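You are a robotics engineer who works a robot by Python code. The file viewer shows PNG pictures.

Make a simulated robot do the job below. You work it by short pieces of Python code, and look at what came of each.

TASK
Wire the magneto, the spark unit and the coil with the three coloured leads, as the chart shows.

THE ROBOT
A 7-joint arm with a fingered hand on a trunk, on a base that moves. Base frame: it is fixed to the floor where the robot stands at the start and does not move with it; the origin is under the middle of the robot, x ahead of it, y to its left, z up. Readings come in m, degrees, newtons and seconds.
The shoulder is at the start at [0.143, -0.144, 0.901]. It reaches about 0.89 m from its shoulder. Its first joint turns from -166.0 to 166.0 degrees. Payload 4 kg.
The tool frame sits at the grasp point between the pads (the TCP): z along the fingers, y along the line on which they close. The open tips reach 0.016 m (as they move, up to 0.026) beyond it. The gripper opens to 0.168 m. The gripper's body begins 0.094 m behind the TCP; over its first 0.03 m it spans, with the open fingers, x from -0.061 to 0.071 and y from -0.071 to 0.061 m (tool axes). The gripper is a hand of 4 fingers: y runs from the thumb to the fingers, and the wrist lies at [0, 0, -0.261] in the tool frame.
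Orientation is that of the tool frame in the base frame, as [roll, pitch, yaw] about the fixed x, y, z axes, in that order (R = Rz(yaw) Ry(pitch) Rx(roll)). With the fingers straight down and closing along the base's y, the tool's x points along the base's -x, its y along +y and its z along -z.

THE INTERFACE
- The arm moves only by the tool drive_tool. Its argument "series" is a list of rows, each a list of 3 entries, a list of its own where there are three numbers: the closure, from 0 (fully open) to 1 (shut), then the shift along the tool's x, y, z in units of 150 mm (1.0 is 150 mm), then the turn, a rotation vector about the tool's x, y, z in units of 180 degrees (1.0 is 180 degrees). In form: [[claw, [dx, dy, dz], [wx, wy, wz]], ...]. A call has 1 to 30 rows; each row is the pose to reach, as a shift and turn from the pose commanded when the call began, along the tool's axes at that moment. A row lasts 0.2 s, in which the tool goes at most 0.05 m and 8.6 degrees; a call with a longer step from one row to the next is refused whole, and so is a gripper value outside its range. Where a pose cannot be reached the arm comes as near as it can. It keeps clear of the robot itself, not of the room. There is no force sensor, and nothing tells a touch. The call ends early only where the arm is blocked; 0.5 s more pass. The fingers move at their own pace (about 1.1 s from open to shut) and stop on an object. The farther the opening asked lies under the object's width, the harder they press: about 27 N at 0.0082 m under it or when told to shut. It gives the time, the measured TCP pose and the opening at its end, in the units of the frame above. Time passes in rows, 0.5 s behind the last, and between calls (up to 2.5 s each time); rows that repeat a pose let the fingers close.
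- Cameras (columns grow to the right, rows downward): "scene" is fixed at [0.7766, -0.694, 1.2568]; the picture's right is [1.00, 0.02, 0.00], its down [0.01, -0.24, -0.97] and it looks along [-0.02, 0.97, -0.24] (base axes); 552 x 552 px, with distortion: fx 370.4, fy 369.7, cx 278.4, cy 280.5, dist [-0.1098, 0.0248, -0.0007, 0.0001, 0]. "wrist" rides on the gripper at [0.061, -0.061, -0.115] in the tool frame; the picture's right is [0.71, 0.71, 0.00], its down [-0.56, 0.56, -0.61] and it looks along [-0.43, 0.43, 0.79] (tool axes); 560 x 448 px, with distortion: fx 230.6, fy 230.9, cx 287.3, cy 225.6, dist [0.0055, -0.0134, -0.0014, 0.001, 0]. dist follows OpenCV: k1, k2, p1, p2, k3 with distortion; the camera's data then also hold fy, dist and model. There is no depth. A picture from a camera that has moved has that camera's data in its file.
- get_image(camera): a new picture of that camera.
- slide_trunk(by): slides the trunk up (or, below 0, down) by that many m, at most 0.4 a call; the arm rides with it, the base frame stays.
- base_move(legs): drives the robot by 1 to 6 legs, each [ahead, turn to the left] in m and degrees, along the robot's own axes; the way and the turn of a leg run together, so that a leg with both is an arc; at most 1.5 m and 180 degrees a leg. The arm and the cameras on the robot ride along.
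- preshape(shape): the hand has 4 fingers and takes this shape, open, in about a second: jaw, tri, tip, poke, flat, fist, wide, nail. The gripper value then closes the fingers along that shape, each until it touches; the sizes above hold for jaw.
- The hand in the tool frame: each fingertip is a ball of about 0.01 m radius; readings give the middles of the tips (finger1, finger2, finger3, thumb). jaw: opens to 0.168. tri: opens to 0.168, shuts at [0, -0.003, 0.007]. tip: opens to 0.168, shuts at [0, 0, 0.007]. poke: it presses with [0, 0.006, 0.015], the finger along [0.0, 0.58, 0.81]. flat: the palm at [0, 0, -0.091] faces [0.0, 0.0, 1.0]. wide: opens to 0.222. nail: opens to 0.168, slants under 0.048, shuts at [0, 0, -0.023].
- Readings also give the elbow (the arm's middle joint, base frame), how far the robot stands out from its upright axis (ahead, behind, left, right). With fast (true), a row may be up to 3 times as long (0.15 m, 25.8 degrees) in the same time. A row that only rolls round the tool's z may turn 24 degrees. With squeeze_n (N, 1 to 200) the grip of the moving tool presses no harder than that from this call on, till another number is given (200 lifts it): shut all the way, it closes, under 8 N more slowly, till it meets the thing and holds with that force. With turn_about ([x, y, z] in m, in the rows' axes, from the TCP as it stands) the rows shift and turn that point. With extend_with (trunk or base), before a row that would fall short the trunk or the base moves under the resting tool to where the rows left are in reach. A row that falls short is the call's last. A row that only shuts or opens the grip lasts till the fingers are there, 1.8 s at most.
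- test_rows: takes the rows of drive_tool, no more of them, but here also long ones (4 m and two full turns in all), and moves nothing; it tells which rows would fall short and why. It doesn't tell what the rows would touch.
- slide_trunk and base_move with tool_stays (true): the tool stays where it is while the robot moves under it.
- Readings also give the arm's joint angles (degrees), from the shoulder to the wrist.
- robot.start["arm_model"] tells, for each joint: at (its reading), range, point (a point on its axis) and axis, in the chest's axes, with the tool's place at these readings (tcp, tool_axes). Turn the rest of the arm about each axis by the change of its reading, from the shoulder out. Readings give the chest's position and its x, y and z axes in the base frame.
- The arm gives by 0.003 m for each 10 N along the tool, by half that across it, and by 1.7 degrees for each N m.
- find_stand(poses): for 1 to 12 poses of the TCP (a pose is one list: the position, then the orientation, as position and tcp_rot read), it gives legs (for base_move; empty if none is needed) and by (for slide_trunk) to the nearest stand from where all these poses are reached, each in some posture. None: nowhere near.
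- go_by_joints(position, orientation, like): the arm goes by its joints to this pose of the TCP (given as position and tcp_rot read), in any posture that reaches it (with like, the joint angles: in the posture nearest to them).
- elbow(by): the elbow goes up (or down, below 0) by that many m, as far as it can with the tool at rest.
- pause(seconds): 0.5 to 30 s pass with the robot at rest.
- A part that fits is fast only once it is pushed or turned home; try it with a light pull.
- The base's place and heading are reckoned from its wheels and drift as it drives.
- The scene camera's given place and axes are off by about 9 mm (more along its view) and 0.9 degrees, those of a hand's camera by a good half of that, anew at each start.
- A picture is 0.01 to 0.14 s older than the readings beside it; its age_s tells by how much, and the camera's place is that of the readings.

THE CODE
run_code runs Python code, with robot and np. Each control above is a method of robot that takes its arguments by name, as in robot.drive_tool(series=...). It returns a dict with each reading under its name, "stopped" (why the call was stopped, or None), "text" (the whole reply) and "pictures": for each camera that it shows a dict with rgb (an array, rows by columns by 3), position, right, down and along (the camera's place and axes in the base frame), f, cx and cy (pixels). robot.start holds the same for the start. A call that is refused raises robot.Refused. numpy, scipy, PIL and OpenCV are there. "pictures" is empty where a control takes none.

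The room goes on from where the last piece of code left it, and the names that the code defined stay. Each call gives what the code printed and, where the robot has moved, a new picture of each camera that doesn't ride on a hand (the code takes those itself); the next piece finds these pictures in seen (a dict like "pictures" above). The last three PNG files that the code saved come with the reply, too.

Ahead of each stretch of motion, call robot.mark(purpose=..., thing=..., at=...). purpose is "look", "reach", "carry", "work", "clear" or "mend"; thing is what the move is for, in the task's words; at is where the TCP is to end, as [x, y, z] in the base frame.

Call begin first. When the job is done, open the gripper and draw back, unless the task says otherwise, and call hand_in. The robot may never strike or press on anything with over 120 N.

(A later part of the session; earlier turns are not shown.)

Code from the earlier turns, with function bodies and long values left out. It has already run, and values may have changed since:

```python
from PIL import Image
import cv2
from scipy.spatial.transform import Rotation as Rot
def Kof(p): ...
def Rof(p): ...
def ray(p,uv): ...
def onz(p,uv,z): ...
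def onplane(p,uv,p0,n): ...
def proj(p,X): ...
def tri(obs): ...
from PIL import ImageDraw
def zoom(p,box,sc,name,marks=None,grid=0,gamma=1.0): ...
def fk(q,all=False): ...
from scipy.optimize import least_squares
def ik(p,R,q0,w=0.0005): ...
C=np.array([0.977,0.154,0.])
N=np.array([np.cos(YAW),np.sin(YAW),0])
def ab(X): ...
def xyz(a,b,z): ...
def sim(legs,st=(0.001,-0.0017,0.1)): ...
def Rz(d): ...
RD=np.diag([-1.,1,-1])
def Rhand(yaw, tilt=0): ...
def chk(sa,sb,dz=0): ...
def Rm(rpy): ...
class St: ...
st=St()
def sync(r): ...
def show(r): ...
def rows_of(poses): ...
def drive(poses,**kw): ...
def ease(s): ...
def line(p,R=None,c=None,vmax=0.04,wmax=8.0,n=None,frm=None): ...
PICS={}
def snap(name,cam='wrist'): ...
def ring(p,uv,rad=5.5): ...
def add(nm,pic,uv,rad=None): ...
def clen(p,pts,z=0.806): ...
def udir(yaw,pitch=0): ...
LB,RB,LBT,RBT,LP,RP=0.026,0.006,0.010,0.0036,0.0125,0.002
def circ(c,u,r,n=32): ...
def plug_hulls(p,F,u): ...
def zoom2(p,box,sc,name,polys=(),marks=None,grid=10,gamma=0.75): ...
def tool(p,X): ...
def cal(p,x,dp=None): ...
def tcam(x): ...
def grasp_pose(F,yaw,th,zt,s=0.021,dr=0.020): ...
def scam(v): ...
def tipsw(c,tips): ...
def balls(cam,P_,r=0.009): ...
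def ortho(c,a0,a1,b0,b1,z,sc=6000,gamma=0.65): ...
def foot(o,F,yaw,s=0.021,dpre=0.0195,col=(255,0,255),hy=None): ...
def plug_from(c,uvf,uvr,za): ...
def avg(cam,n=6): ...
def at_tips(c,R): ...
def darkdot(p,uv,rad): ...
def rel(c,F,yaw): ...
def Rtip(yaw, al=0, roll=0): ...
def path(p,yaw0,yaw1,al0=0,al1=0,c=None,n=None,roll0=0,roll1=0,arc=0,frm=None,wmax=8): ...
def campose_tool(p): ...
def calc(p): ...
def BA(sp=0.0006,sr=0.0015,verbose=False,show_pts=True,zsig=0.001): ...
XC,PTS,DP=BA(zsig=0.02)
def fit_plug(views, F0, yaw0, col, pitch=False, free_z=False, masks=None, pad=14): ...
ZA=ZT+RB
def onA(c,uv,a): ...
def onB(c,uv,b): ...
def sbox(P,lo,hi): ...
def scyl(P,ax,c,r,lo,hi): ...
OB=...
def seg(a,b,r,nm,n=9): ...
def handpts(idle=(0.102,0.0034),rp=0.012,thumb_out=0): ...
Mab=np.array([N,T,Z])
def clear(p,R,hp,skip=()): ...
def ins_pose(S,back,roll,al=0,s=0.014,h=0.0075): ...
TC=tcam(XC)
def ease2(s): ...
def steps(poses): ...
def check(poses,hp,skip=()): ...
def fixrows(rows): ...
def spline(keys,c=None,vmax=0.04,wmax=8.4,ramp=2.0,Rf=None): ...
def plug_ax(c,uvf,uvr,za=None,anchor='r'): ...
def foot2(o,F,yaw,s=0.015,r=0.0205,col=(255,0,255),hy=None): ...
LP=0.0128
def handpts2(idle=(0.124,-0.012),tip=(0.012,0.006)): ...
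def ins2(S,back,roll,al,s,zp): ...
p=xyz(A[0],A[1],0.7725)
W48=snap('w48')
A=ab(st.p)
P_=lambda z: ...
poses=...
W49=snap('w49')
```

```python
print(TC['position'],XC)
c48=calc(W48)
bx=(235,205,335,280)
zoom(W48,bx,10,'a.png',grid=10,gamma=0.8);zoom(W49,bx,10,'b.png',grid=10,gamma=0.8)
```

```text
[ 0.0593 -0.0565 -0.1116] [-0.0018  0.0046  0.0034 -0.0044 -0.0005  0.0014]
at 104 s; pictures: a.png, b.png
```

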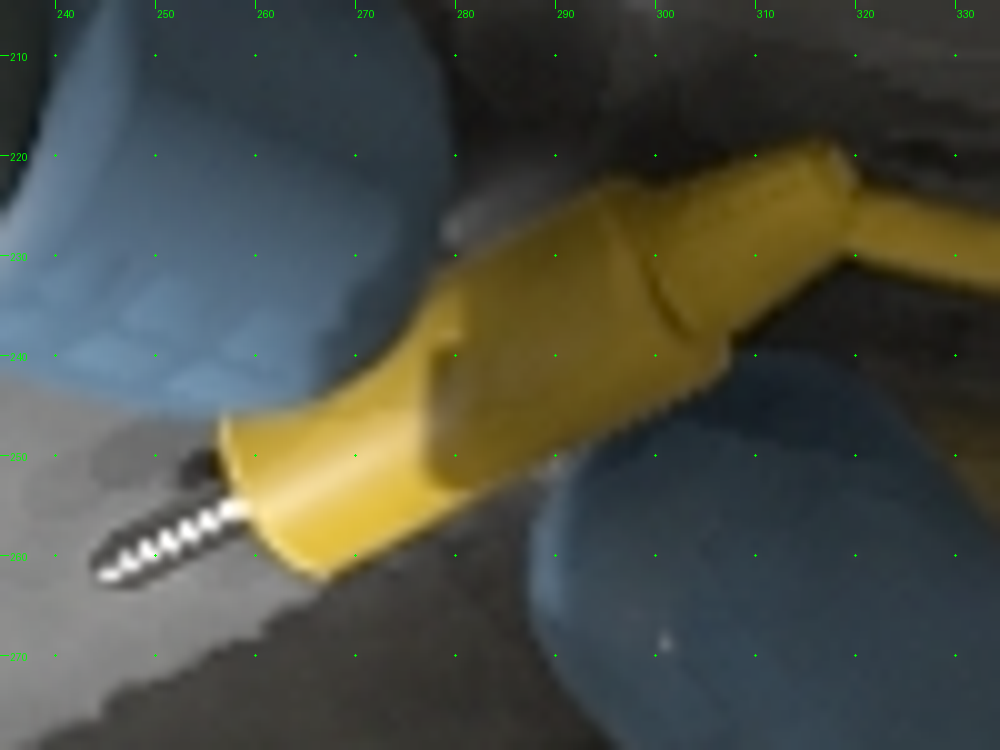

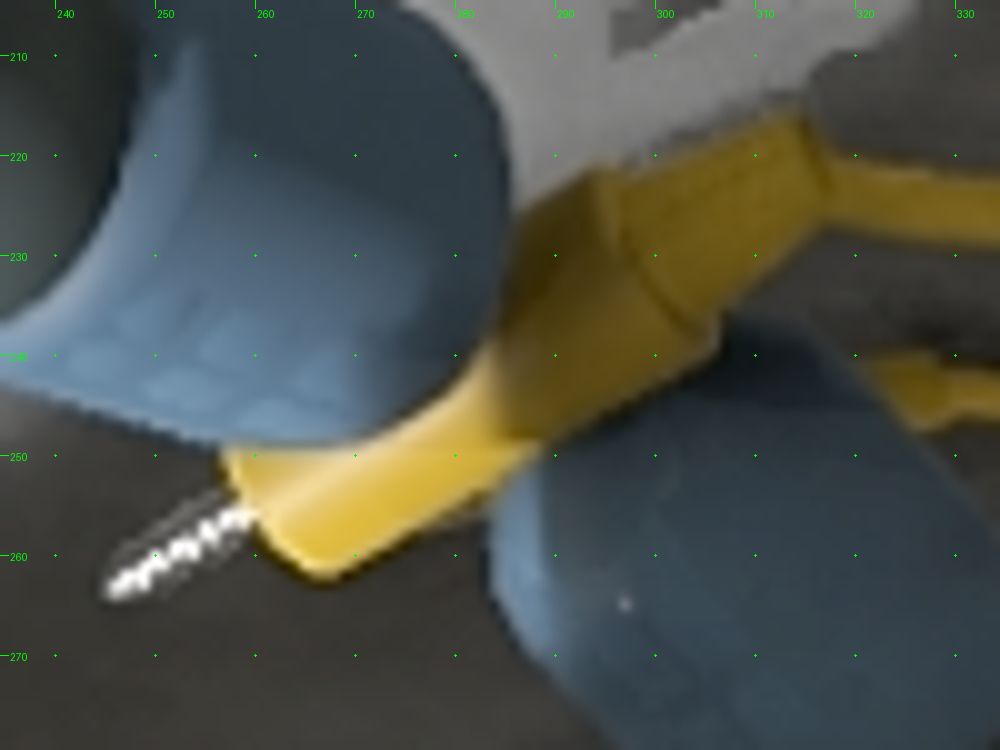

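```python
f=onz(c48,(243.7,262.2),ZA);r_=onz(c48,(317.3,224),ZA);d=ab(f)-ab(r_);print('w48 len',np.linalg.norm(d),'yaw',np.degrees(np.arctan2(d[1],d[0])),LBT)
ft=(f-c48['t'])@c48['Rtc'];rt=(r_-c48['t'])@c48['Rtc'];print(ft,rt)
LT=np.linalg.norm(d)
def uvec(psi,th): # plug direction in the tool frame: psi = yaw to the left, th = nose up
    psi,th=np.radians([psi,th]);return np.array([-np.cos(th)*np.cos(psi),np.cos(th)*np.sin(psi),-np.sin(th)])
def fit_held(uvf,uvr,ymid,z0,th0=0,sth=3,sz=0.002,LT_=None):
    L=LT_ or LT
    def f(v):
        u=uvec(v[3],v[4]);tip=v[:3];m=tip-u*(tip[0]/u[0])
        return np.r_[(proj(TC,tip)[0]-uvf)/0.5,(proj(TC,tip-L*u)[0]-uvr)/0.7,(m[1]-ymid)/0.0006,(m[2]-z0)/sz,(v[4]-th0)/sth]
    s=least_squares(f,[-0.028,0,z0,0,0],x_scale=[.001,.001,.001,1,1]);v=s.x;u=uvec(v[3],v[4]);m=v[:3]-u*(v[0]/u[0])
    print('tip',np.round(v[:3]*1000,1),'yaw %.1f pitch %.1f'%(v[3],v[4]),'at pinch',np.round(m*1000,1),'s %.1f'%((-v[0]/-u[0]-LP)*1000),'res',np.round(s.fun,1),'sd',np.round(np.sqrt(np.diag(np.linalg.inv(s.jac.T@s.jac)))*[1e3,1e3,1e3,1,1],1))
    return v[:3],u
HT,HU=fit_held((244.7,264),(315,221.5),0.0007,-0.0195)
_=fit_held((244.7,264),(315,221.5),0.0007,-0.0195,sth=30)
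zoom2(W49,(235,205,335,280),10,'a.png',polys=plug_hulls(TC,HT-LP*HU,HU))
zoom2(W48,(235,205,335,280),10,'b.png',polys=plug_hulls(c48,f-LP*(f-r_)/LT,(f-r_)/LT))
```

```text
w48 len 0.04881257478330953 yaw -176.63289852080953 0.01
[-0.0287 -0.0044 -0.0198] [ 0.0192  0.0051 -0.0189]
tip [-29.1  -3.3 -20.2] yaw -7.5 pitch 1.7 at pinch [  0.    0.6 -19.3] s 16.6 res [ 0.1 -0.1 -0.1  0.2 -0.2  0.1  0.6] sd [0.5 0.4 0.7 0.9 1.2]
tip [-29.1  -3.3 -20.2] yaw -7.7 pitch 2.0 at pinch [  0.    0.7 -19.2] s 16.6 res [ 0.   0.   0.   0.  -0.1  0.2  0.1] sd [0.5 0.4 0.7 0.9 1.3]
at 104 s; pictures: a.png, b.png
```

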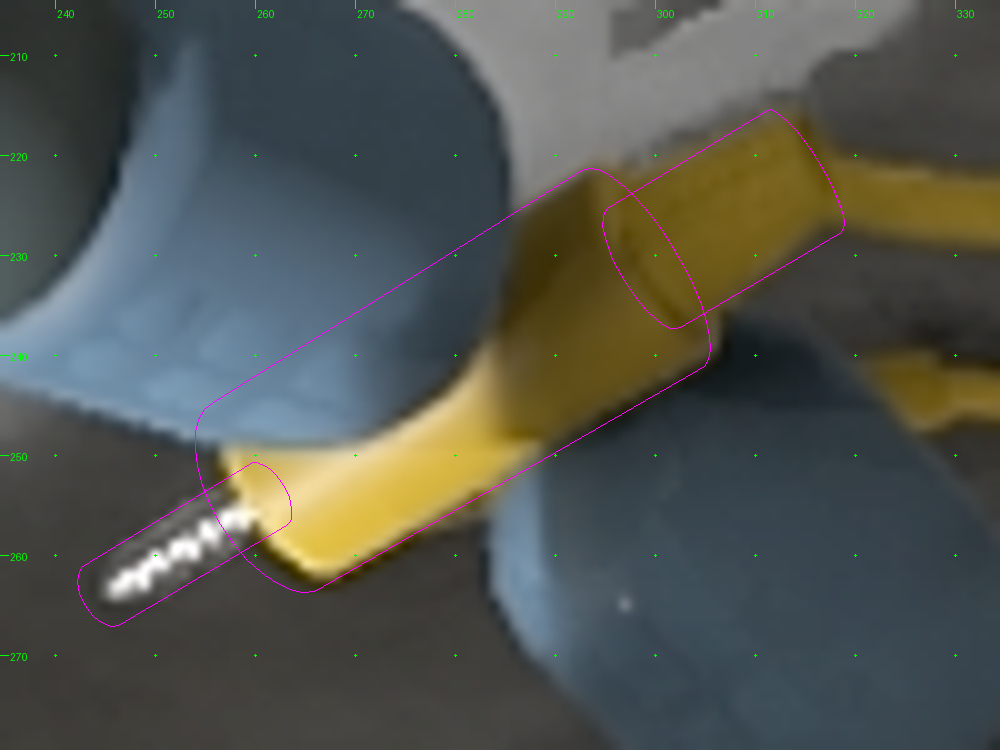

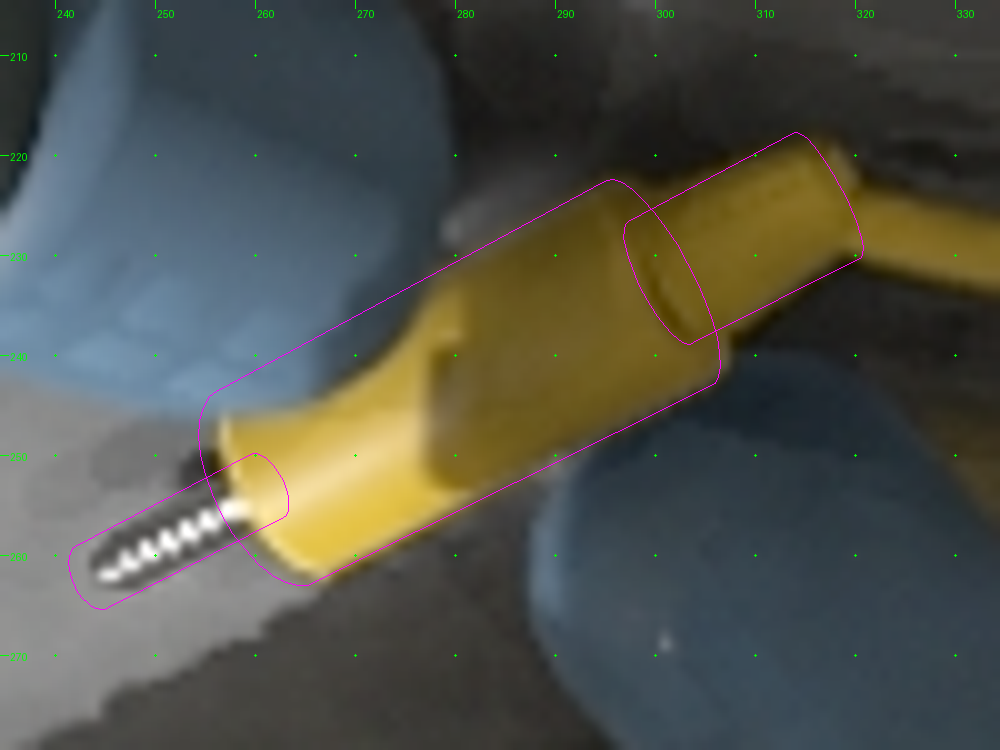

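```python
LP=0.014;LB=0.0248
class Held: pass
hd=Held()
def set_held(tip,u):
    hd.tip=np.array(tip);hd.u=np.array(u);hd.m=hd.tip-hd.u*(hd.tip[0]/hd.u[0]);hd.L=np.linalg.norm(hd.tip-hd.m)
    ax=np.cross(hd.u,[-1,0,0]);hd.A=Rot.from_rotvec(ax/max(np.linalg.norm(ax),1e-9)*np.arccos(-hd.u[0])).as_matrix()
set_held(HT,HU)
def ppose(a,b,z,yaw=0,al=0,roll=0):
    # pose of the hand for the pinched point of the plug at (a,b,z), plug heading yaw, nose up al, hand rolled right by roll
    R=Rtip(yaw,al,roll)@hd.A;return xyz(a,b,z)-R@hd.m,R
def pnow():
    R0=st.R@hd.A.T;A=ab(st.p+st.R@hd.m);e=Rot.from_matrix(Rz(-24.4)@R0@RD.T);u=-(Rz(-24.4)@R0)[:,0]
    yaw=np.degrees(np.arctan2(u[1],u[0]));al=np.degrees(np.arcsin(u[2]))
    best=min(np.arange(-90,90,0.25),key=lambda ro:Rot.from_matrix(Rtip(yaw,al,ro).T@R0).magnitude())
    return [A[0],A[1],A[2],yaw,al,best]
def pspline(keys,c=None,vmax=0.04,wmax=8.4,ramp=2.0):
    out=spline(keys,c=c,vmax=vmax,wmax=wmax,ramp=ramp)
    return [(p-(R@hd.A)@hd.m,R@hd.A,c_) for p,R,c_ in out]
def clear_all(p,R,hp,lim=0.008):
    P=(p+hp[0]@R.T-C)@Mab.T;o={}
    for k,f in OB.items():
        d=f(P)-hp[1]
        for nm in set(hp[2]):
            m=np.array(hp[2])==nm;v=d[m].min()
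            if v<lim:o[k+'/'+nm]=round(float(v*1000),1)
    return o
HPn=handpts2(idle=(0.124,-0.012),tip=(0.013,-0.024));HPs=handpts2(idle=(0.103,0.003),tip=(0.013,-0.024))
S=ab(PTS['c1']);print(S,pnow())
for ro in (-18,-22,-26,-30,-34):
    for dep in (-0.003,LP):
        p,R=ppose(S[0]+dep-hd.L,S[1],S[2],0,0,ro);print(ro,dep,clear_all(p,R,HPn),'| sag',{k:v for k,v in clear_all(p,R,HPs).items() if 'idle' in k})
```

```text
[0.3199 0.0601 0.8448] [np.float64(0.10581328634495375), np.float64(0.2245096650743669), np.float64(0.8443187350274813), np.float64(-172.523748503273), np.float64(1.6678645454557361), np.float64(0.0)]
-18 -0.003 {'coil/idleF': -7.0, 'cyl/palm': 2.7, 'brk/idleF': -2.4, 'brk/palm': 4.1} | sag {'coil/idleF': -11.5, 'cyl/idleF': 6.9, 'brk/idleF': -4.8, 'table/idleF': 5.8}
-18 0.014 {'coil/idleF': 5.2, 'coil/pinch1': -5.3, 'coil/pinch2': -3.8, 'cyl/palm': -5.3, 'cyl/pinch1': -5.4, 'cyl/pinch2': 2.7, 'brk/idleF': 1.2, 'brk/palm': 1.3, 'brk/pinch1': 4.1, 'brk/pinch2': 5.6} | sag {'coil/idleF': 0.1, 'brk/idleF': 1.2, 'table/idleF': 5.8}
-22 -0.003 {'coil/idleF': -8.4, 'spark/idleF': 7.8, 'cyl/palm': 4.6, 'brk/idleF': 1.2, 'brk/palm': 7.0} | sag {'coil/idleF': -12.4, 'brk/idleF': -2.1, 'table/idleF': 5.5}
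-22 0.014 {'coil/idleF': 4.5, 'coil/pinch1': -3.0, 'coil/pinch2': -3.2, 'cyl/palm': -2.0, 'cyl/pinch1': -5.5, 'cyl/pinch2': -0.1, 'brk/idleF': 5.8, 'brk/palm': 0.5, 'brk/pinch1': 4.1, 'brk/pinch2': 5.6} | sag {'coil/idleF': -0.8, 'brk/idleF': 5.3, 'table/idleF': 5.5}
-26 -0.003 {'coil/idleF': -7.4, 'spark/idleF': 4.1, 'cyl/palm': 7.7, 'brk/idleF': 4.1, 'brk/palm': 6.7} | sag {'coil/idleF': -11.5, 'spark/idleF': 5.2, 'brk/idleF': 0.1, 'table/idleF': 5.4}
-26 0.014 {'coil/idleF': 4.3, 'coil/pinch1': -0.0, 'coil/pinch2': -2.5, 'spark/idleF': 7.5, 'spark/pinch1': 7.9, 'cyl/palm': 2.6, 'cyl/pinch1': -5.6, 'cyl/pinch2': -1.9, 'brk/palm': 0.1, 'brk/pinch1': 4.1, 'brk/pinch2': 5.6} | sag {'coil/idleF': -0.9, 'spark/idleF': 6.2, 'table/idleF': 5.4}
-30 -0.003 {'coil/idleF': -5.0, 'spark/idleF': 0.6, 'brk/idleF': 6.9, 'brk/palm': 7.7} | sag {'coil/idleF': -10.4, 'spark/idleF': 1.3, 'brk/idleF': 2.3, 'table/idleF': 5.5}
-30 0.014 {'coil/idleF': 4.8, 'coil/pinch1': 3.0, 'coil/pinch2': -1.9, 'spark/idleF': 4.0, 'spark/pinch1': 7.6, 'cyl/palm': 7.7, 'cyl/pinch1': -5.6, 'cyl/pinch2': -3.1, 'brk/palm': 1.4, 'brk/pinch1': 4.1, 'brk/pinch2': 5.6} | sag {'coil/idleF': -0.0, 'spark/idleF': 2.6, 'table/idleF': 5.5}
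-34 -0.003 {'coil/idleF': -2.5, 'spark/idleF': -2.9, 'spark/palm': 7.2} | sag {'coil/idleF': -8.5, 'spark/idleF': -2.5, 'brk/idleF': 4.8, 'table/idleF': 5.6}
-34 0.014 {'coil/idleF': 5.9, 'coil/pinch1': 5.9, 'coil/pinch2': -1.6, 'spark/idleF': 0.6, 'spark/palm': 4.1, 'spark/pinch1': 7.1, 'cyl/pinch1': -5.8, 'cyl/pinch2': -3.9, 'brk/palm': 4.3, 'brk/pinch1': 4.1, 'brk/pinch2': 5.6} | sag {'coil/idleF': 1.6, 'spark/idleF': -0.9, 'table/idleF': 5.6}
at 104 s; pictures: none, as the robot has not moved
```

```python
k0=pnow()
poses=pspline([(0,*k0),(0.3,0.125,0.215,0.865,-125,1,0),(0.65,0.165,0.175,0.905,-58,0,0),(1,0.235,0.120,0.932,0,0,-8)],vmax=0.02,wmax=8.0,ramp=3)
steps(poses);print(len(poses));check(poses,HPs,skip=('table',));check(poses,HPn,skip=('table',))
t=robot.test_rows(series=fixrows(rows_of(poses)));print(t['text'][:400])
robot.mark(purpose='carry',thing='yellow lead, first plug to the coil FEED socket',at=poses[-1][0].tolist())
r=drive(poses)
W50=snap('w50');W50['rgb']=avg('wrist',6)['rgb'];zoom(W50,(0,0,560,448),2,'a.png',gamma=0.7);zoom(W50,(235,205,335,280),10,'b.png',grid=10,gamma=0.8)
```

```text
max step 0.0133 7.7
26
clearance (np.float64(0.0066), 'spark', 'idleF', 22)
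clearance (np.float64(0.0156), 'spark', 'idleF', 20)
every row is in reach
fingertips at the last pose, as now bent (base frame): [[1.051, 0.302, 0.917], [1.133, 0.372, 0.935], [1.236, 0.416, 0.909], [1.146, 0.35, 0.938]]
t 109.7 stopped None pos [1.1394 0.3576 0.9128] ab [0.232  0.1183 0.9128] rot [-172.2, -2.9, -148.5] w 0.0089
  q [54.9, -47.8, 28.4, 74.3, 35.4, 75.4, -138.7] tips [[0.1018, -0.0005, 0.0028], [-0.0003, 0.0139, -0.0242], [-0.1115, 0.0004, -0.0015], [-0.0001, -0.0124, -0.0243]]
  err mm [-3.   0.4 -0.2] deg [-0.08  0.19 -0.12]
at 110 s; pictures: scene, a.png, b.png
```

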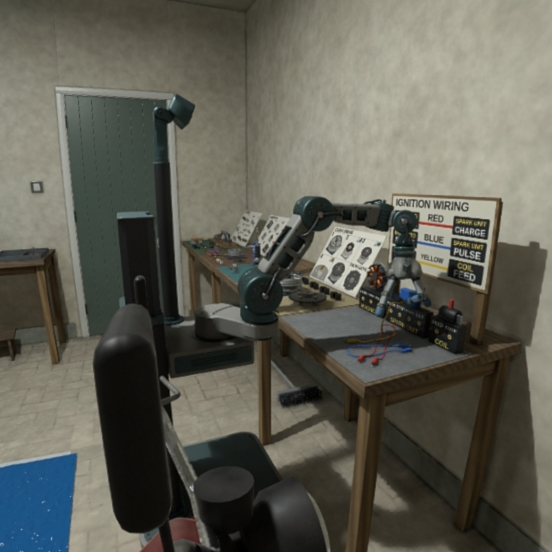

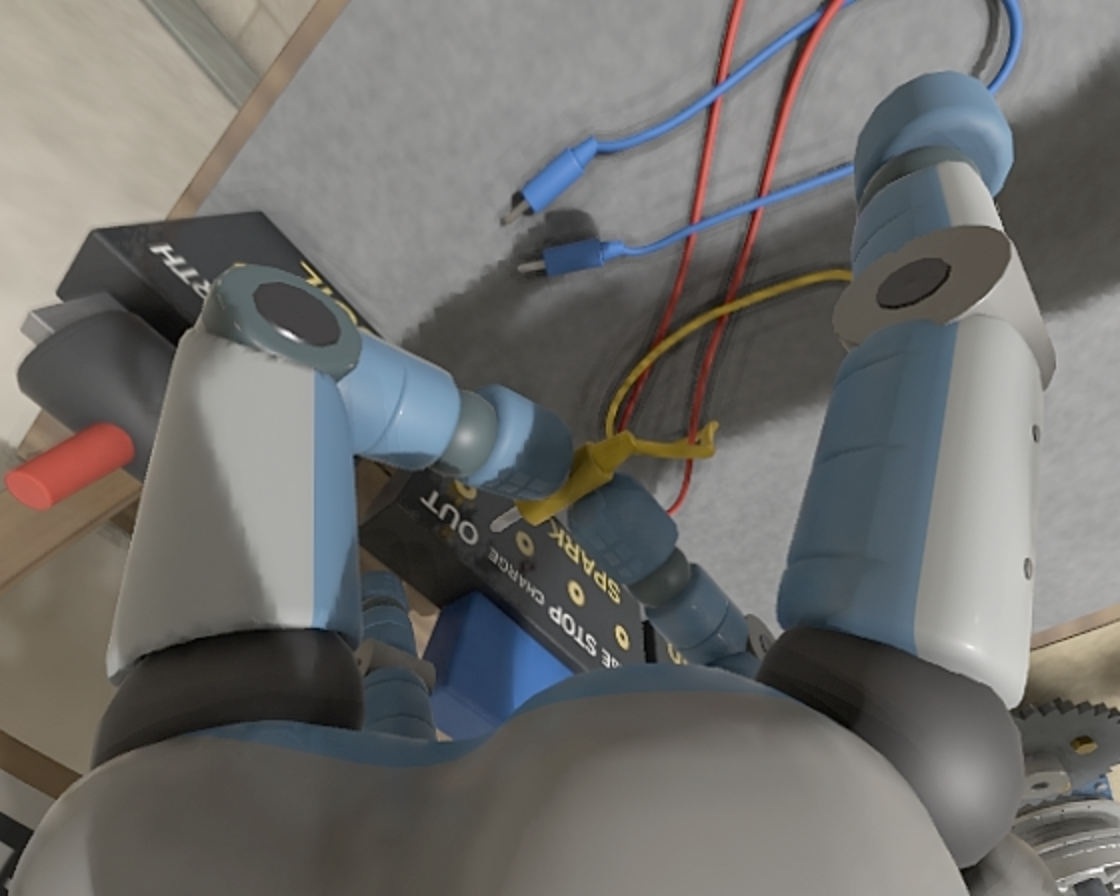

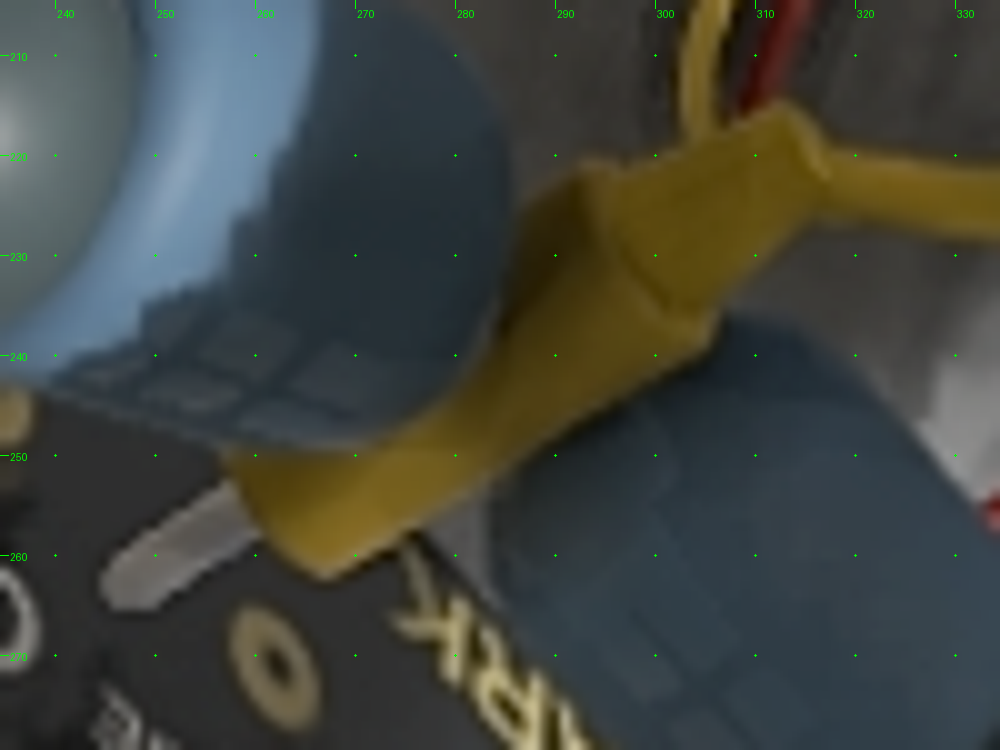

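```python
HT,HU=fit_held((245.2,264.3),(314.2,221),0.0007,-0.0195);set_held(HT,HU)
HPs=handpts2(idle=(0.1115,-0.0015),tip=(0.013,-0.024))
k0=pnow();print(np.round(k0,4))
S=ab(PTS['c1']);a_pre=S[0]-hd.L-0.002
poses=pspline([(0,*k0),(0.35,0.276,0.104,0.925,0,2,-14),(0.6,a_pre,0.086,0.895,0,4,-22),(0.85,a_pre,0.066,0.857,0,2,-29),(1,a_pre,S[1],S[2],0,0,-30)],vmax=0.014,wmax=5,ramp=3)
steps(poses);print(len(poses))
for p,R,c in poses: print(np.round(ab(p+R@hd.m),3),clear_all(p,R,HPs,0.006))
t=robot.test_rows(series=fixrows(rows_of(poses)));print(t['text'][:600])
```

```text
tip [-29.4  -2.7 -19.9] yaw -6.4 pitch 1.5 at pinch [  0.    0.6 -19.1] s 15.6 res [ 0.1 -0.  -0.   0.2 -0.2  0.2  0.5] sd [0.5 0.4 0.7 0.9 1.2]
[ 0.235   0.12    0.9318  1.0859 -0.2831 -8.    ]
max step 0.0132 3.0
14
[0.237 0.12  0.932] {}
[0.243 0.118 0.932] {}
[0.254 0.115 0.931] {}
[0.265 0.11  0.929] {}
[0.276 0.104 0.925] {}
[0.282 0.098 0.917] {}
[0.287 0.092 0.907] {}
[0.288 0.086 0.896] {}
[0.288 0.08  0.885] {}
[0.288 0.074 0.873] {}
[0.288 0.069 0.862] {'coil/idleF': -0.8, 'spark/idleF': 3.7}
[0.288 0.064 0.852] {'coil/idleF': -6.2, 'spark/idleF': 2.5, 'brk/idleF': 6.0}
[0.288 0.061 0.847] {'coil/idleF': -8.7, 'spark/idleF': 2.3, 'brk/idleF': 3.7}
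[0.288 0.06  0.845] {'coil/idleF': -9.0, 'spark/idleF': 2.4, 'brk/idleF': 2.9}
every row is in reach
fingertips at the last pose, as now bent (base frame): [[1.128, 0.267, 0.834], [1.206, 0.34, 0.842], [1.314, 0.373, 0.821], [1.218, 0.32, 0.855]]
at 110 s; pictures: scene
```

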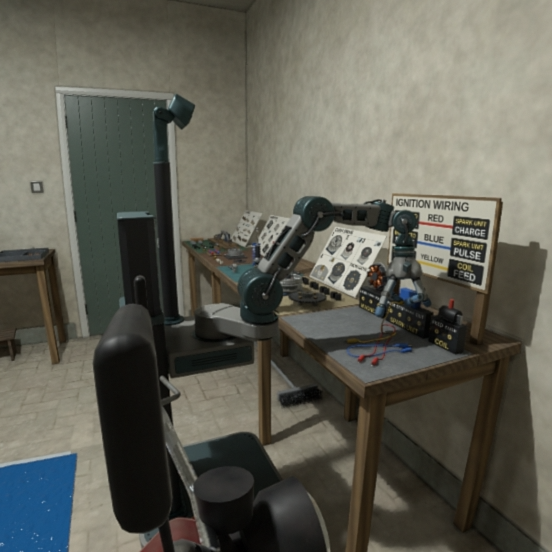

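```python
robot.mark(purpose='carry',thing='yellow lead, first plug to the coil FEED socket',at=poses[-1][0].tolist())
r=drive(poses)
W51=snap('w51');W51['rgb']=avg('wrist',6)['rgb'];c51=calc(W51)
zoom(W51,(0,0,560,448),2,'a.png',gamma=0.7);zoom(W51,(220,205,330,295),10,'b.png',grid=10,gamma=0.7,marks=proj(c51,PTS['c1']))
print('tip now',ab(c51['t']+c51['Rtc']@hd.tip),'socket',ab(PTS['c1']))
```

```text
t 113.1 stopped None pos [1.217  0.326  0.8327] ab [0.2896 0.0575 0.8327] rot [-150.0, -3.7, -149.5] w 0.0086
  q [45.2, -41.9, 43.9, 73.5, 50.1, 49.2, -142.8] tips [[0.1018, -0.0005, 0.0028], [-0.0003, 0.0139, -0.0242], [-0.1149, -0.0005, -0.0047], [-0.0001, -0.0124, -0.0243]]
  err mm [-1.5  7.5  4.1] deg [ 0.25 -0.82  1.33]
tip now [0.3191 0.0683 0.8484] socket [0.3199 0.0601 0.8448]
at 113 s; pictures: scene, a.png, b.png
```

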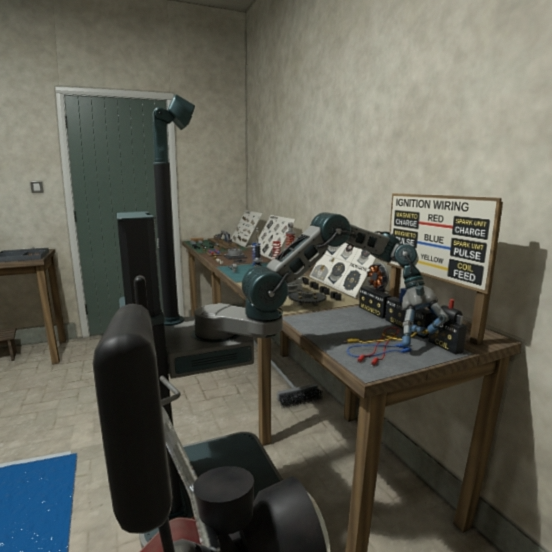

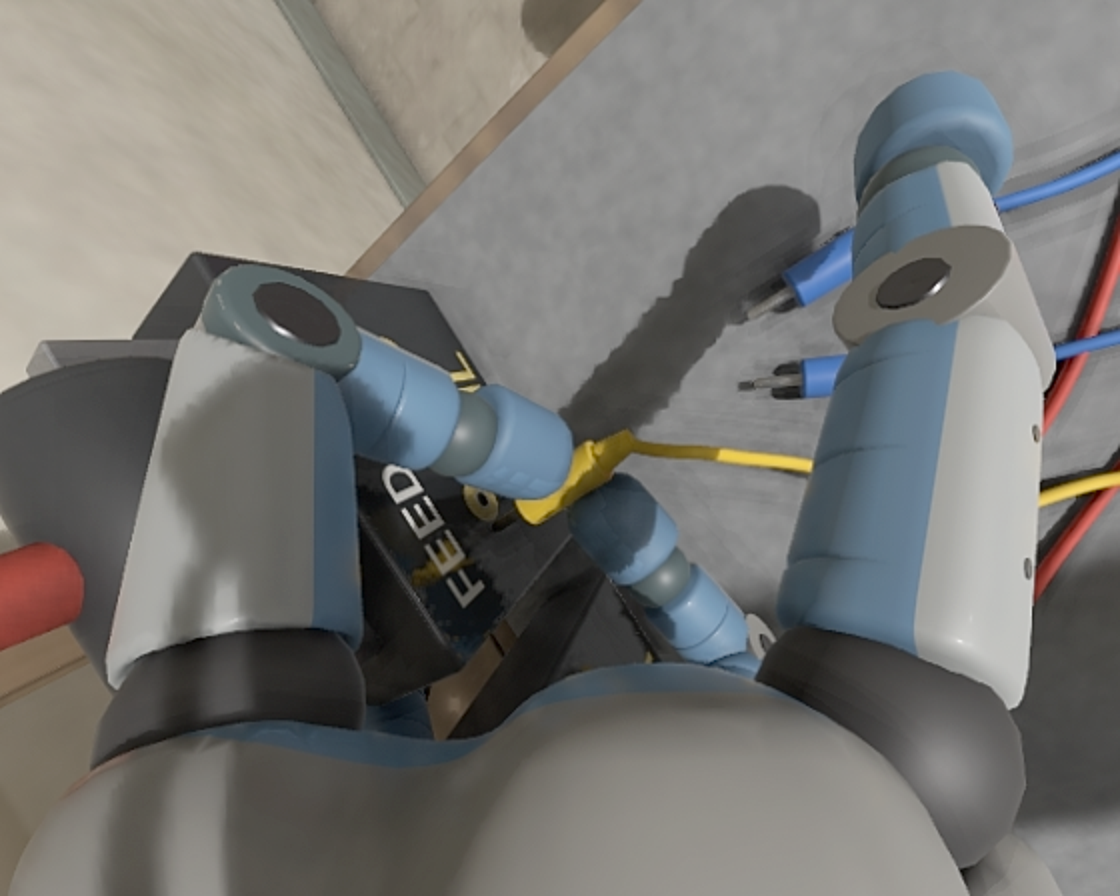

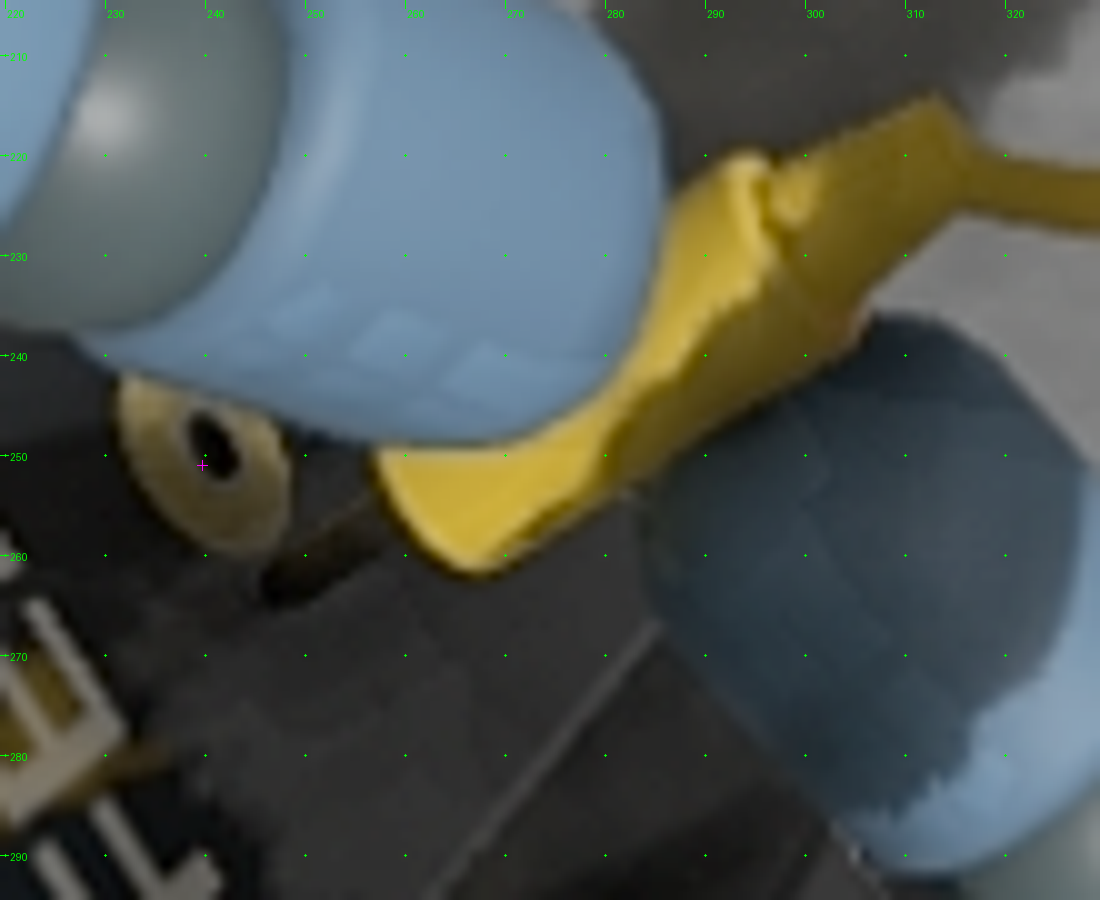

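```python
HPa=handpts2(idle=(0.1149,-0.0047),tip=(0.013,-0.024))
print('actual',clear_all(W51['tcp'],W51['Rt'],HPa,0.012))
print('cmd',clear_all(st.p,st.R,HPa,0.012))
S51=avg('scene',10);zoom(S51,(380,270,480,370),10,'a.png',gamma=0.65)
zoom(W51,(100,250,300,400),6,'b.png',gamma=0.5)
for al in (0,4,8,12):
  for ro in (-26,-30,-34):
    u=Rtip(0,al,ro)@np.array([-1,0,0]);tp=xyz(S[0]-0.001,S[1],S[2]);m=ab(tp-hd.L*u)
    print(al,ro,clear_all(*ppose(m[0],m[1],m[2],0,al,ro),HPa,0.005))
```

```text
actual {'coil/idleF': -0.1, 'spark/idleF': -4.0, 'cyl/pinch1': 10.2, 'cyl/pinch2': 11.7}
cmd {'coil/idleF': -7.6, 'spark/idleF': 2.4, 'spark/palm': 11.2, 'cyl/palm': 11.5, 'cyl/pinch1': 11.8, 'brk/idleF': 4.0, 'brk/palm': 7.7}
0 -26 {'coil/idleF': -10.1, 'brk/idleF': 2.0}
0 -30 {'coil/idleF': -7.6, 'spark/idleF': 2.4, 'brk/idleF': 4.6}
0 -34 {'coil/idleF': -5.5, 'spark/idleF': -1.6}
4 -26 {'coil/idleF': -9.5, 'brk/idleF': 1.6}
4 -30 {'coil/idleF': -8.0, 'spark/idleF': 1.9, 'brk/idleF': 4.0}
4 -34 {'coil/idleF': -6.0, 'spark/idleF': -1.6}
8 -26 {'coil/idleF': -9.8, 'brk/idleF': 1.3}
8 -30 {'coil/idleF': -7.3, 'spark/idleF': 1.8, 'brk/idleF': 3.9}
8 -34 {'coil/idleF': -5.8, 'spark/idleF': -2.1}
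12 -26 {'coil/idleF': -10.0, 'brk/idleF': 1.1, 'table/idleR': 2.8}
12 -30 {'coil/idleF': -7.9, 'spark/idleF': 1.6, 'brk/idleF': 3.7, 'table/idleR': 5.0}
12 -34 {'coil/idleF': -5.7, 'spark/idleF': -2.1}
at 113 s; pictures: a.png, b.png
```

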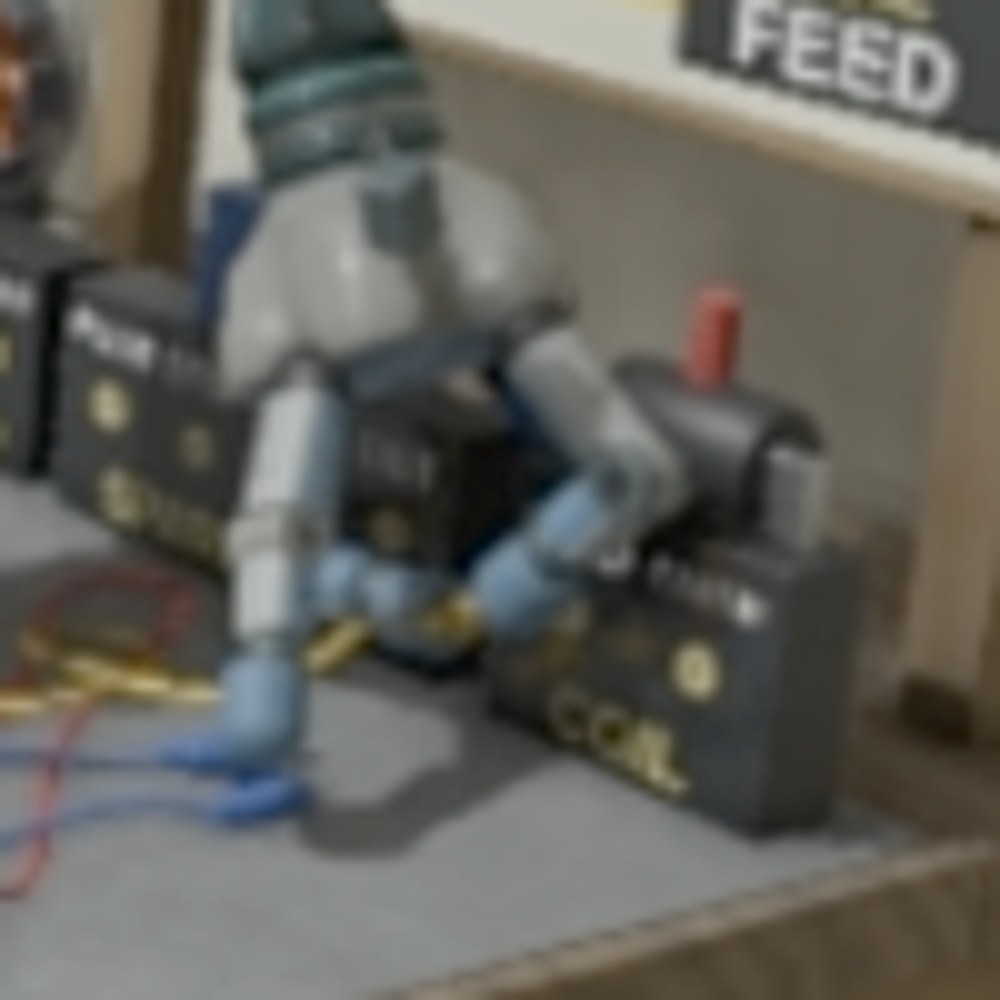

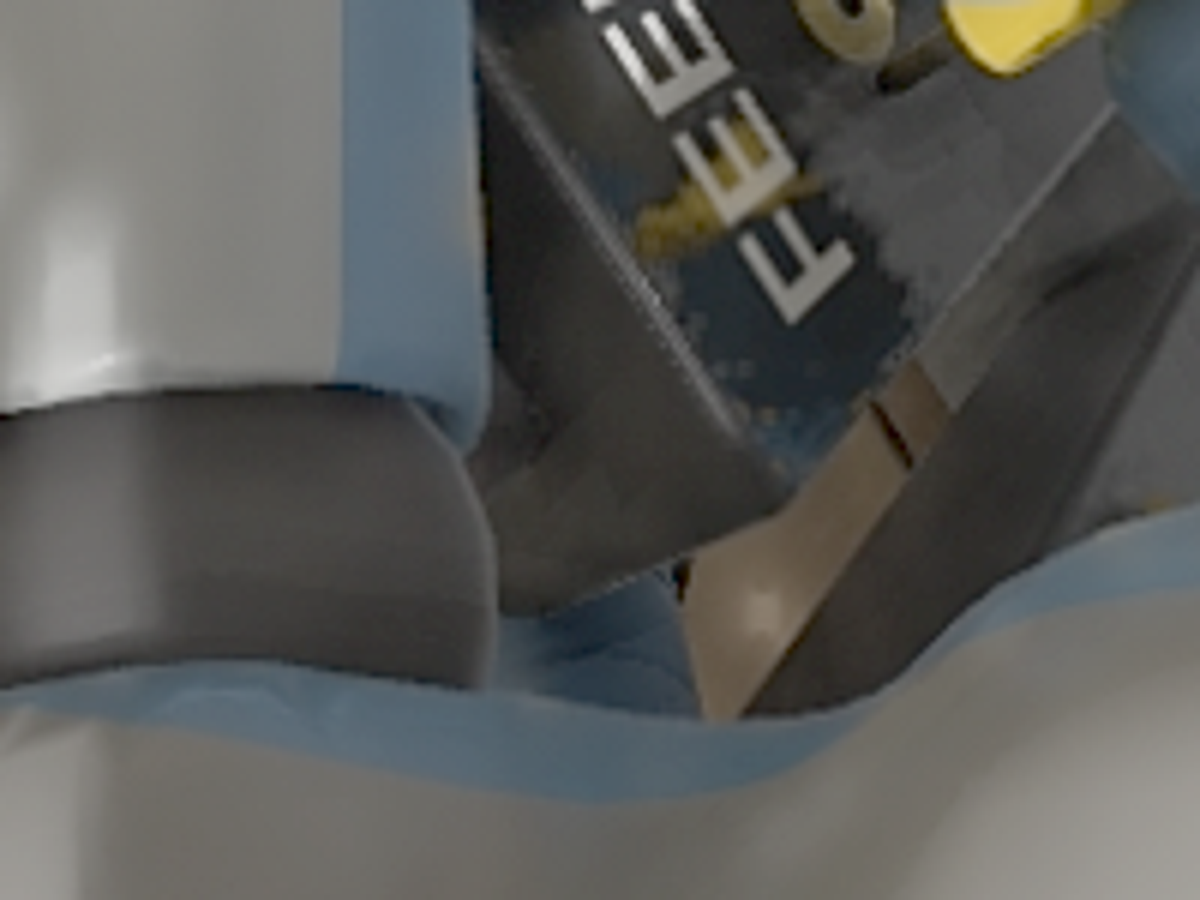

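```python
def plugob(k):
    S_=ab(PTS[k]);return lambda P:scyl(P,0,(S_[1],S_[2]),.006,S_[0]-.033,S_[0])
def minclear(p,R,hp,extra=()):
    P=(p+hp[0]@R.T-C)@Mab.T;best=(9,'','')
    for k,f in list(OB.items())+[(e,plugob(e)) for e in extra]:
        d=f(P)-hp[1];i=d.argmin()
        if d[i]<best[0]: best=(d[i],k,hp[2][i])
    return best
def cfg(k,dist,roll,al,psi,zp):
    R=Rtip(0,0,roll)@Rtip(0).T@Rtip(psi,al,0);return PTS[k]-dist*N-zp*R[:,2],R
def scan(k,tip,zp,idle,dists,als,psis,extra=()):
    hp=handpts2(idle=idle,tip=tip);out=[]
    for al in als:
        for psi in psis:
            b=max(((min((minclear(*cfg(k,d,ro,al,psi,zp),hp,extra) for d in dists),key=lambda x:x[0]),ro) for ro in range(-56,57,2)),key=lambda x:(min(x[0][0],0.005),-abs(x[1])))
            out.append('al%d psi%d: %.1f %s/%s r%d'%(al,psi,b[0][0]*1000,b[0][1],b[0][2],b[1]))
    print(k,extra,' | '.join(out))
print('tip deep, s=.014, idle .113');
for k,ex in (('c1',()),('c1',('s4',)),('s3',()),('s3',('s4',)),('m2',()),('m3',('m2',)),('s1',('m3','s3')),('s4',('s3','c1'))):
    scan(k,(0.0135,0.006),0.009,(0.113,-0.004),(0.030,0.0145),(0,10),(0,),ex)
print('nail, entry only, s=.006, idle .113')
for k,ex in (('c1',()),('s3',()),('m2',()),('m3',('m2',)),('s1',('m3','s3')),('s4',('s3','c1'))):
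    scan(k,(0.013,-0.024),-0.019,(0.113,-0.004),(0.021,0.015),(0,),(-8,0,8),ex)
print('nail now');scan('s4',(0.013,-0.024),-0.019,(0.115,-0.005),(0.030,0.021),(0,),(6,))
```

```text
tip deep, s=.014, idle .113
c1 () al0 psi0: 2.6 spark/pinch1 r-24 | al10 psi0: 4.6 coil/pinch2 r-38
c1 ('s4',) al0 psi0: 2.6 spark/pinch1 r-24 | al10 psi0: 4.6 coil/pinch2 r-24
s3 () al0 psi0: 2.4 spark/pinch1 r26 | al10 psi0: 4.4 spark/pinch2 r38
s3 ('s4',) al0 psi0: -1.5 s4/pinch2 r20 | al10 psi0: -1.7 s4/pinch2 r20
m2 () al0 psi0: 0.6 mag/idleF r48 | al10 psi0: 3.4 stator/idleF r44
m3 ('m2',) al0 psi0: 2.1 spark/pinch1 r20 | al10 psi0: 4.1 mag/pinch2 r16
s1 ('m3', 's3') al0 psi0: 3.7 spark/pinch2 r0 | al10 psi0: 4.2 spark/pinch2 r-2
s4 ('s3', 'c1') al0 psi0: 4.1 spark/pinch2 r0 | al10 psi0: 4.6 spark/pinch2 r-2
nail, entry only, s=.006, idle .113
c1 () al0 psi-8: -6.2 spark/pinch1 r-28 | al0 psi0: 0.7 coil/idleF r-26 | al0 psi8: -5.0 cyl/pinch1 r-20
s3 () al0 psi-8: -5.0 spark/idleF r32 | al0 psi0: -2.2 spark/idleF r34 | al0 psi8: -6.3 spark/pinch1 r32
m2 () al0 psi-8: -9.3 table/pinch1 r-56 | al0 psi0: -9.6 mag/idleF r-52 | al0 psi8: -9.8 spark/palm r50
m3 ('m2',) al0 psi-8: -3.2 spark/idleF r28 | al0 psi0: 0.3 mag/idleF r28 | al0 psi8: -6.6 spark/pinch1 r32
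s1 ('m3', 's3') al0 psi-8: -6.5 mag/pinch1 r-6 | al0 psi0: -2.0 box/palm r-4 | al0 psi8: -6.5 spark/pinch1 r0
s4 ('s3', 'c1') al0 psi-8: -6.2 spark/pinch1 r4 | al0 psi0: -1.1 box/palm r4 | al0 psi8: -6.2 coil/pinch1 r6
nail now
s4 () al0 psi6: -5.4 spark/idleF r10
at 113 s; pictures: none, as the robot has not moved
```

```python
def edge_prof(c,b,z,a0=-0.045,a1=0.005):
    aa=np.arange(a0,a1,0.0002);P=np.array([[xyz(a,b+db,z) for a in aa] for db in (-.004,-.002,0,.002,.004)])
    uv=proj(c,P.reshape(-1,3)).reshape(5,-1,2).astype(np.float32)
    if uv.min()<0 or uv[...,0].max()>559 or uv[...,1].max()>447: return None
    return aa,cv2.remap(c['rgb'],uv[...,0],uv[...,1],cv2.INTER_LINEAR).astype(float).mean(0)
rows_=[]
for k in ['w25','w31','w35','w36','w37','w40','w41','w43','w45','w49']:
    c=calc(PICS[k]);o=ortho(c,-0.045,0.005,0.0,0.36,0.799,sc=3600)[0];ImageDraw.Draw(o).text((600,20),k+' cam '+str(np.round(ab(c['position']),3)),fill=(255,255,0));rows_.append(np.array(o))
Image.fromarray(np.vstack(rows_[:5])).save('a.png');Image.fromarray(np.vstack(rows_[5:])).save('b.png')
```

```text
at 113 s; pictures: a.png, b.png
```

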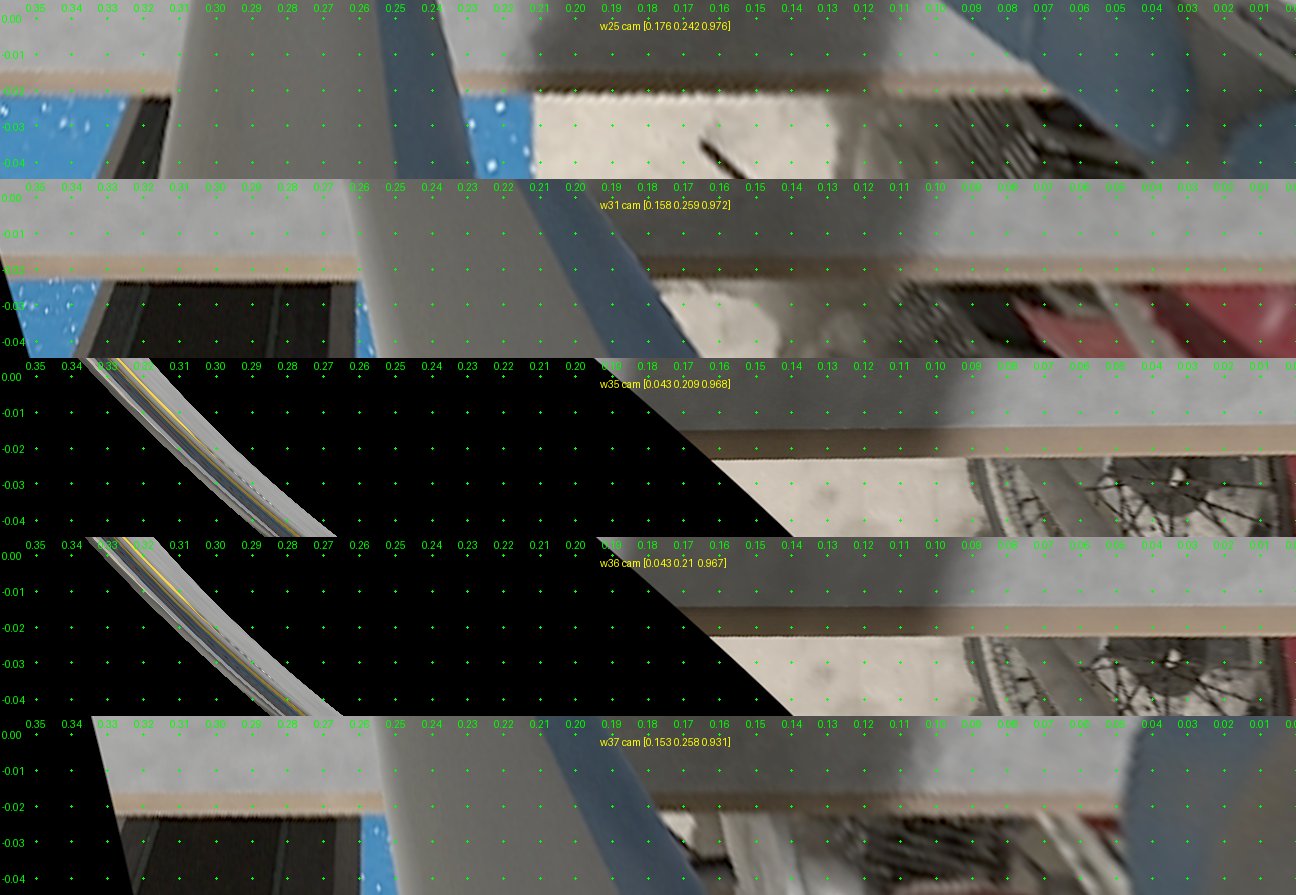

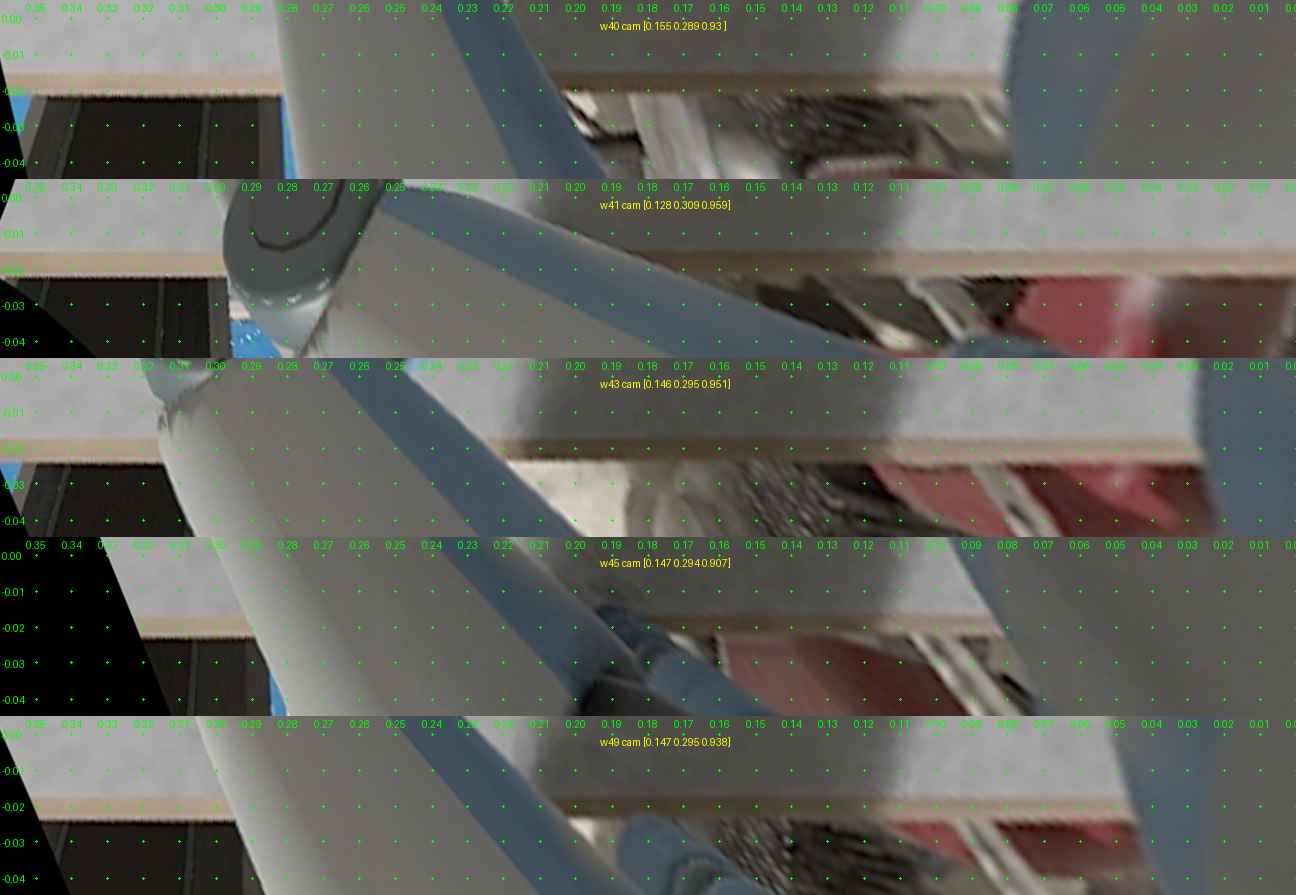

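```python
AE=-0.0225
k0=pnow();print(np.round(k0,4))
path=pspline([(0,*k0),(0.1,a_pre,0.074,0.868,0,3,-26),(0.2,0.284,0.094,0.908,0,3,-17),(0.3,0.255,0.112,0.930,-6,0,-8),(0.45,0.19,0.14,0.928,-38,0,0),(0.75,0.08,0.195,0.88,-125,-4,0),(0.92,0.026,0.214,0.83,-172,-11,0),(1,0.02,0.215,0.8135,-176,-12,0)],vmax=0.028,wmax=8.3,ramp=2)
steps(path);print(len(path))
for p,R,c in path:
    o=clear_all(p,R,HPa,0.005);o2=clear_all(p,R,handpts2(idle=(0.102,0.003),tip=(0.013,-0.024)),0.003)
    if o or o2: print(np.round(ab(p+R@hd.m),3),o,{k:v for k,v in o2.items() if 'idleR' in k})
t=robot.test_rows(series=fixrows(rows_of(path[:30])));print(t['text'][:600])
tt=[(xyz(-0.03,b,0.808),Rtip(y),1.0) for b,y in ((0.2,-100),(0.215,-176),(0.17,-185),(0.05,-170))]
t=robot.test_rows(series=fixrows(rows_of(tt)));print(t['text'][:800])
```

```text
[  0.2884   0.0601   0.8448   0.      -0.     -30.    ]
max step 0.0268 8.2
28
[0.288 0.064 0.85 ] {'coil/idleF': -5.4, 'spark/idleF': 1.6} {}
[0.038 0.21  0.846] {'table/idleF': -0.6} {}
[0.029 0.213 0.835] {'table/idleF': -14.4} {}
[0.021 0.215 0.82 ] {'table/idleF': -31.2} {}
[0.02  0.215 0.814] {'table/idleF': -38.3} {}
every row is in reach
fingertips at the last pose, as now bent (base frame): [[0.99, 0.418, 0.816], [0.911, 0.347, 0.819], [0.815, 0.297, 0.773], [0.896, 0.368, 0.818]]
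every row is in reach
fingertips at the last pose, as now bent (base frame): [[1.011, 0.245, 0.805], [0.935, 0.176, 0.832], [0.832, 0.123, 0.813], [0.92, 0.197, 0.832]]
at 113 s; pictures: scene
```

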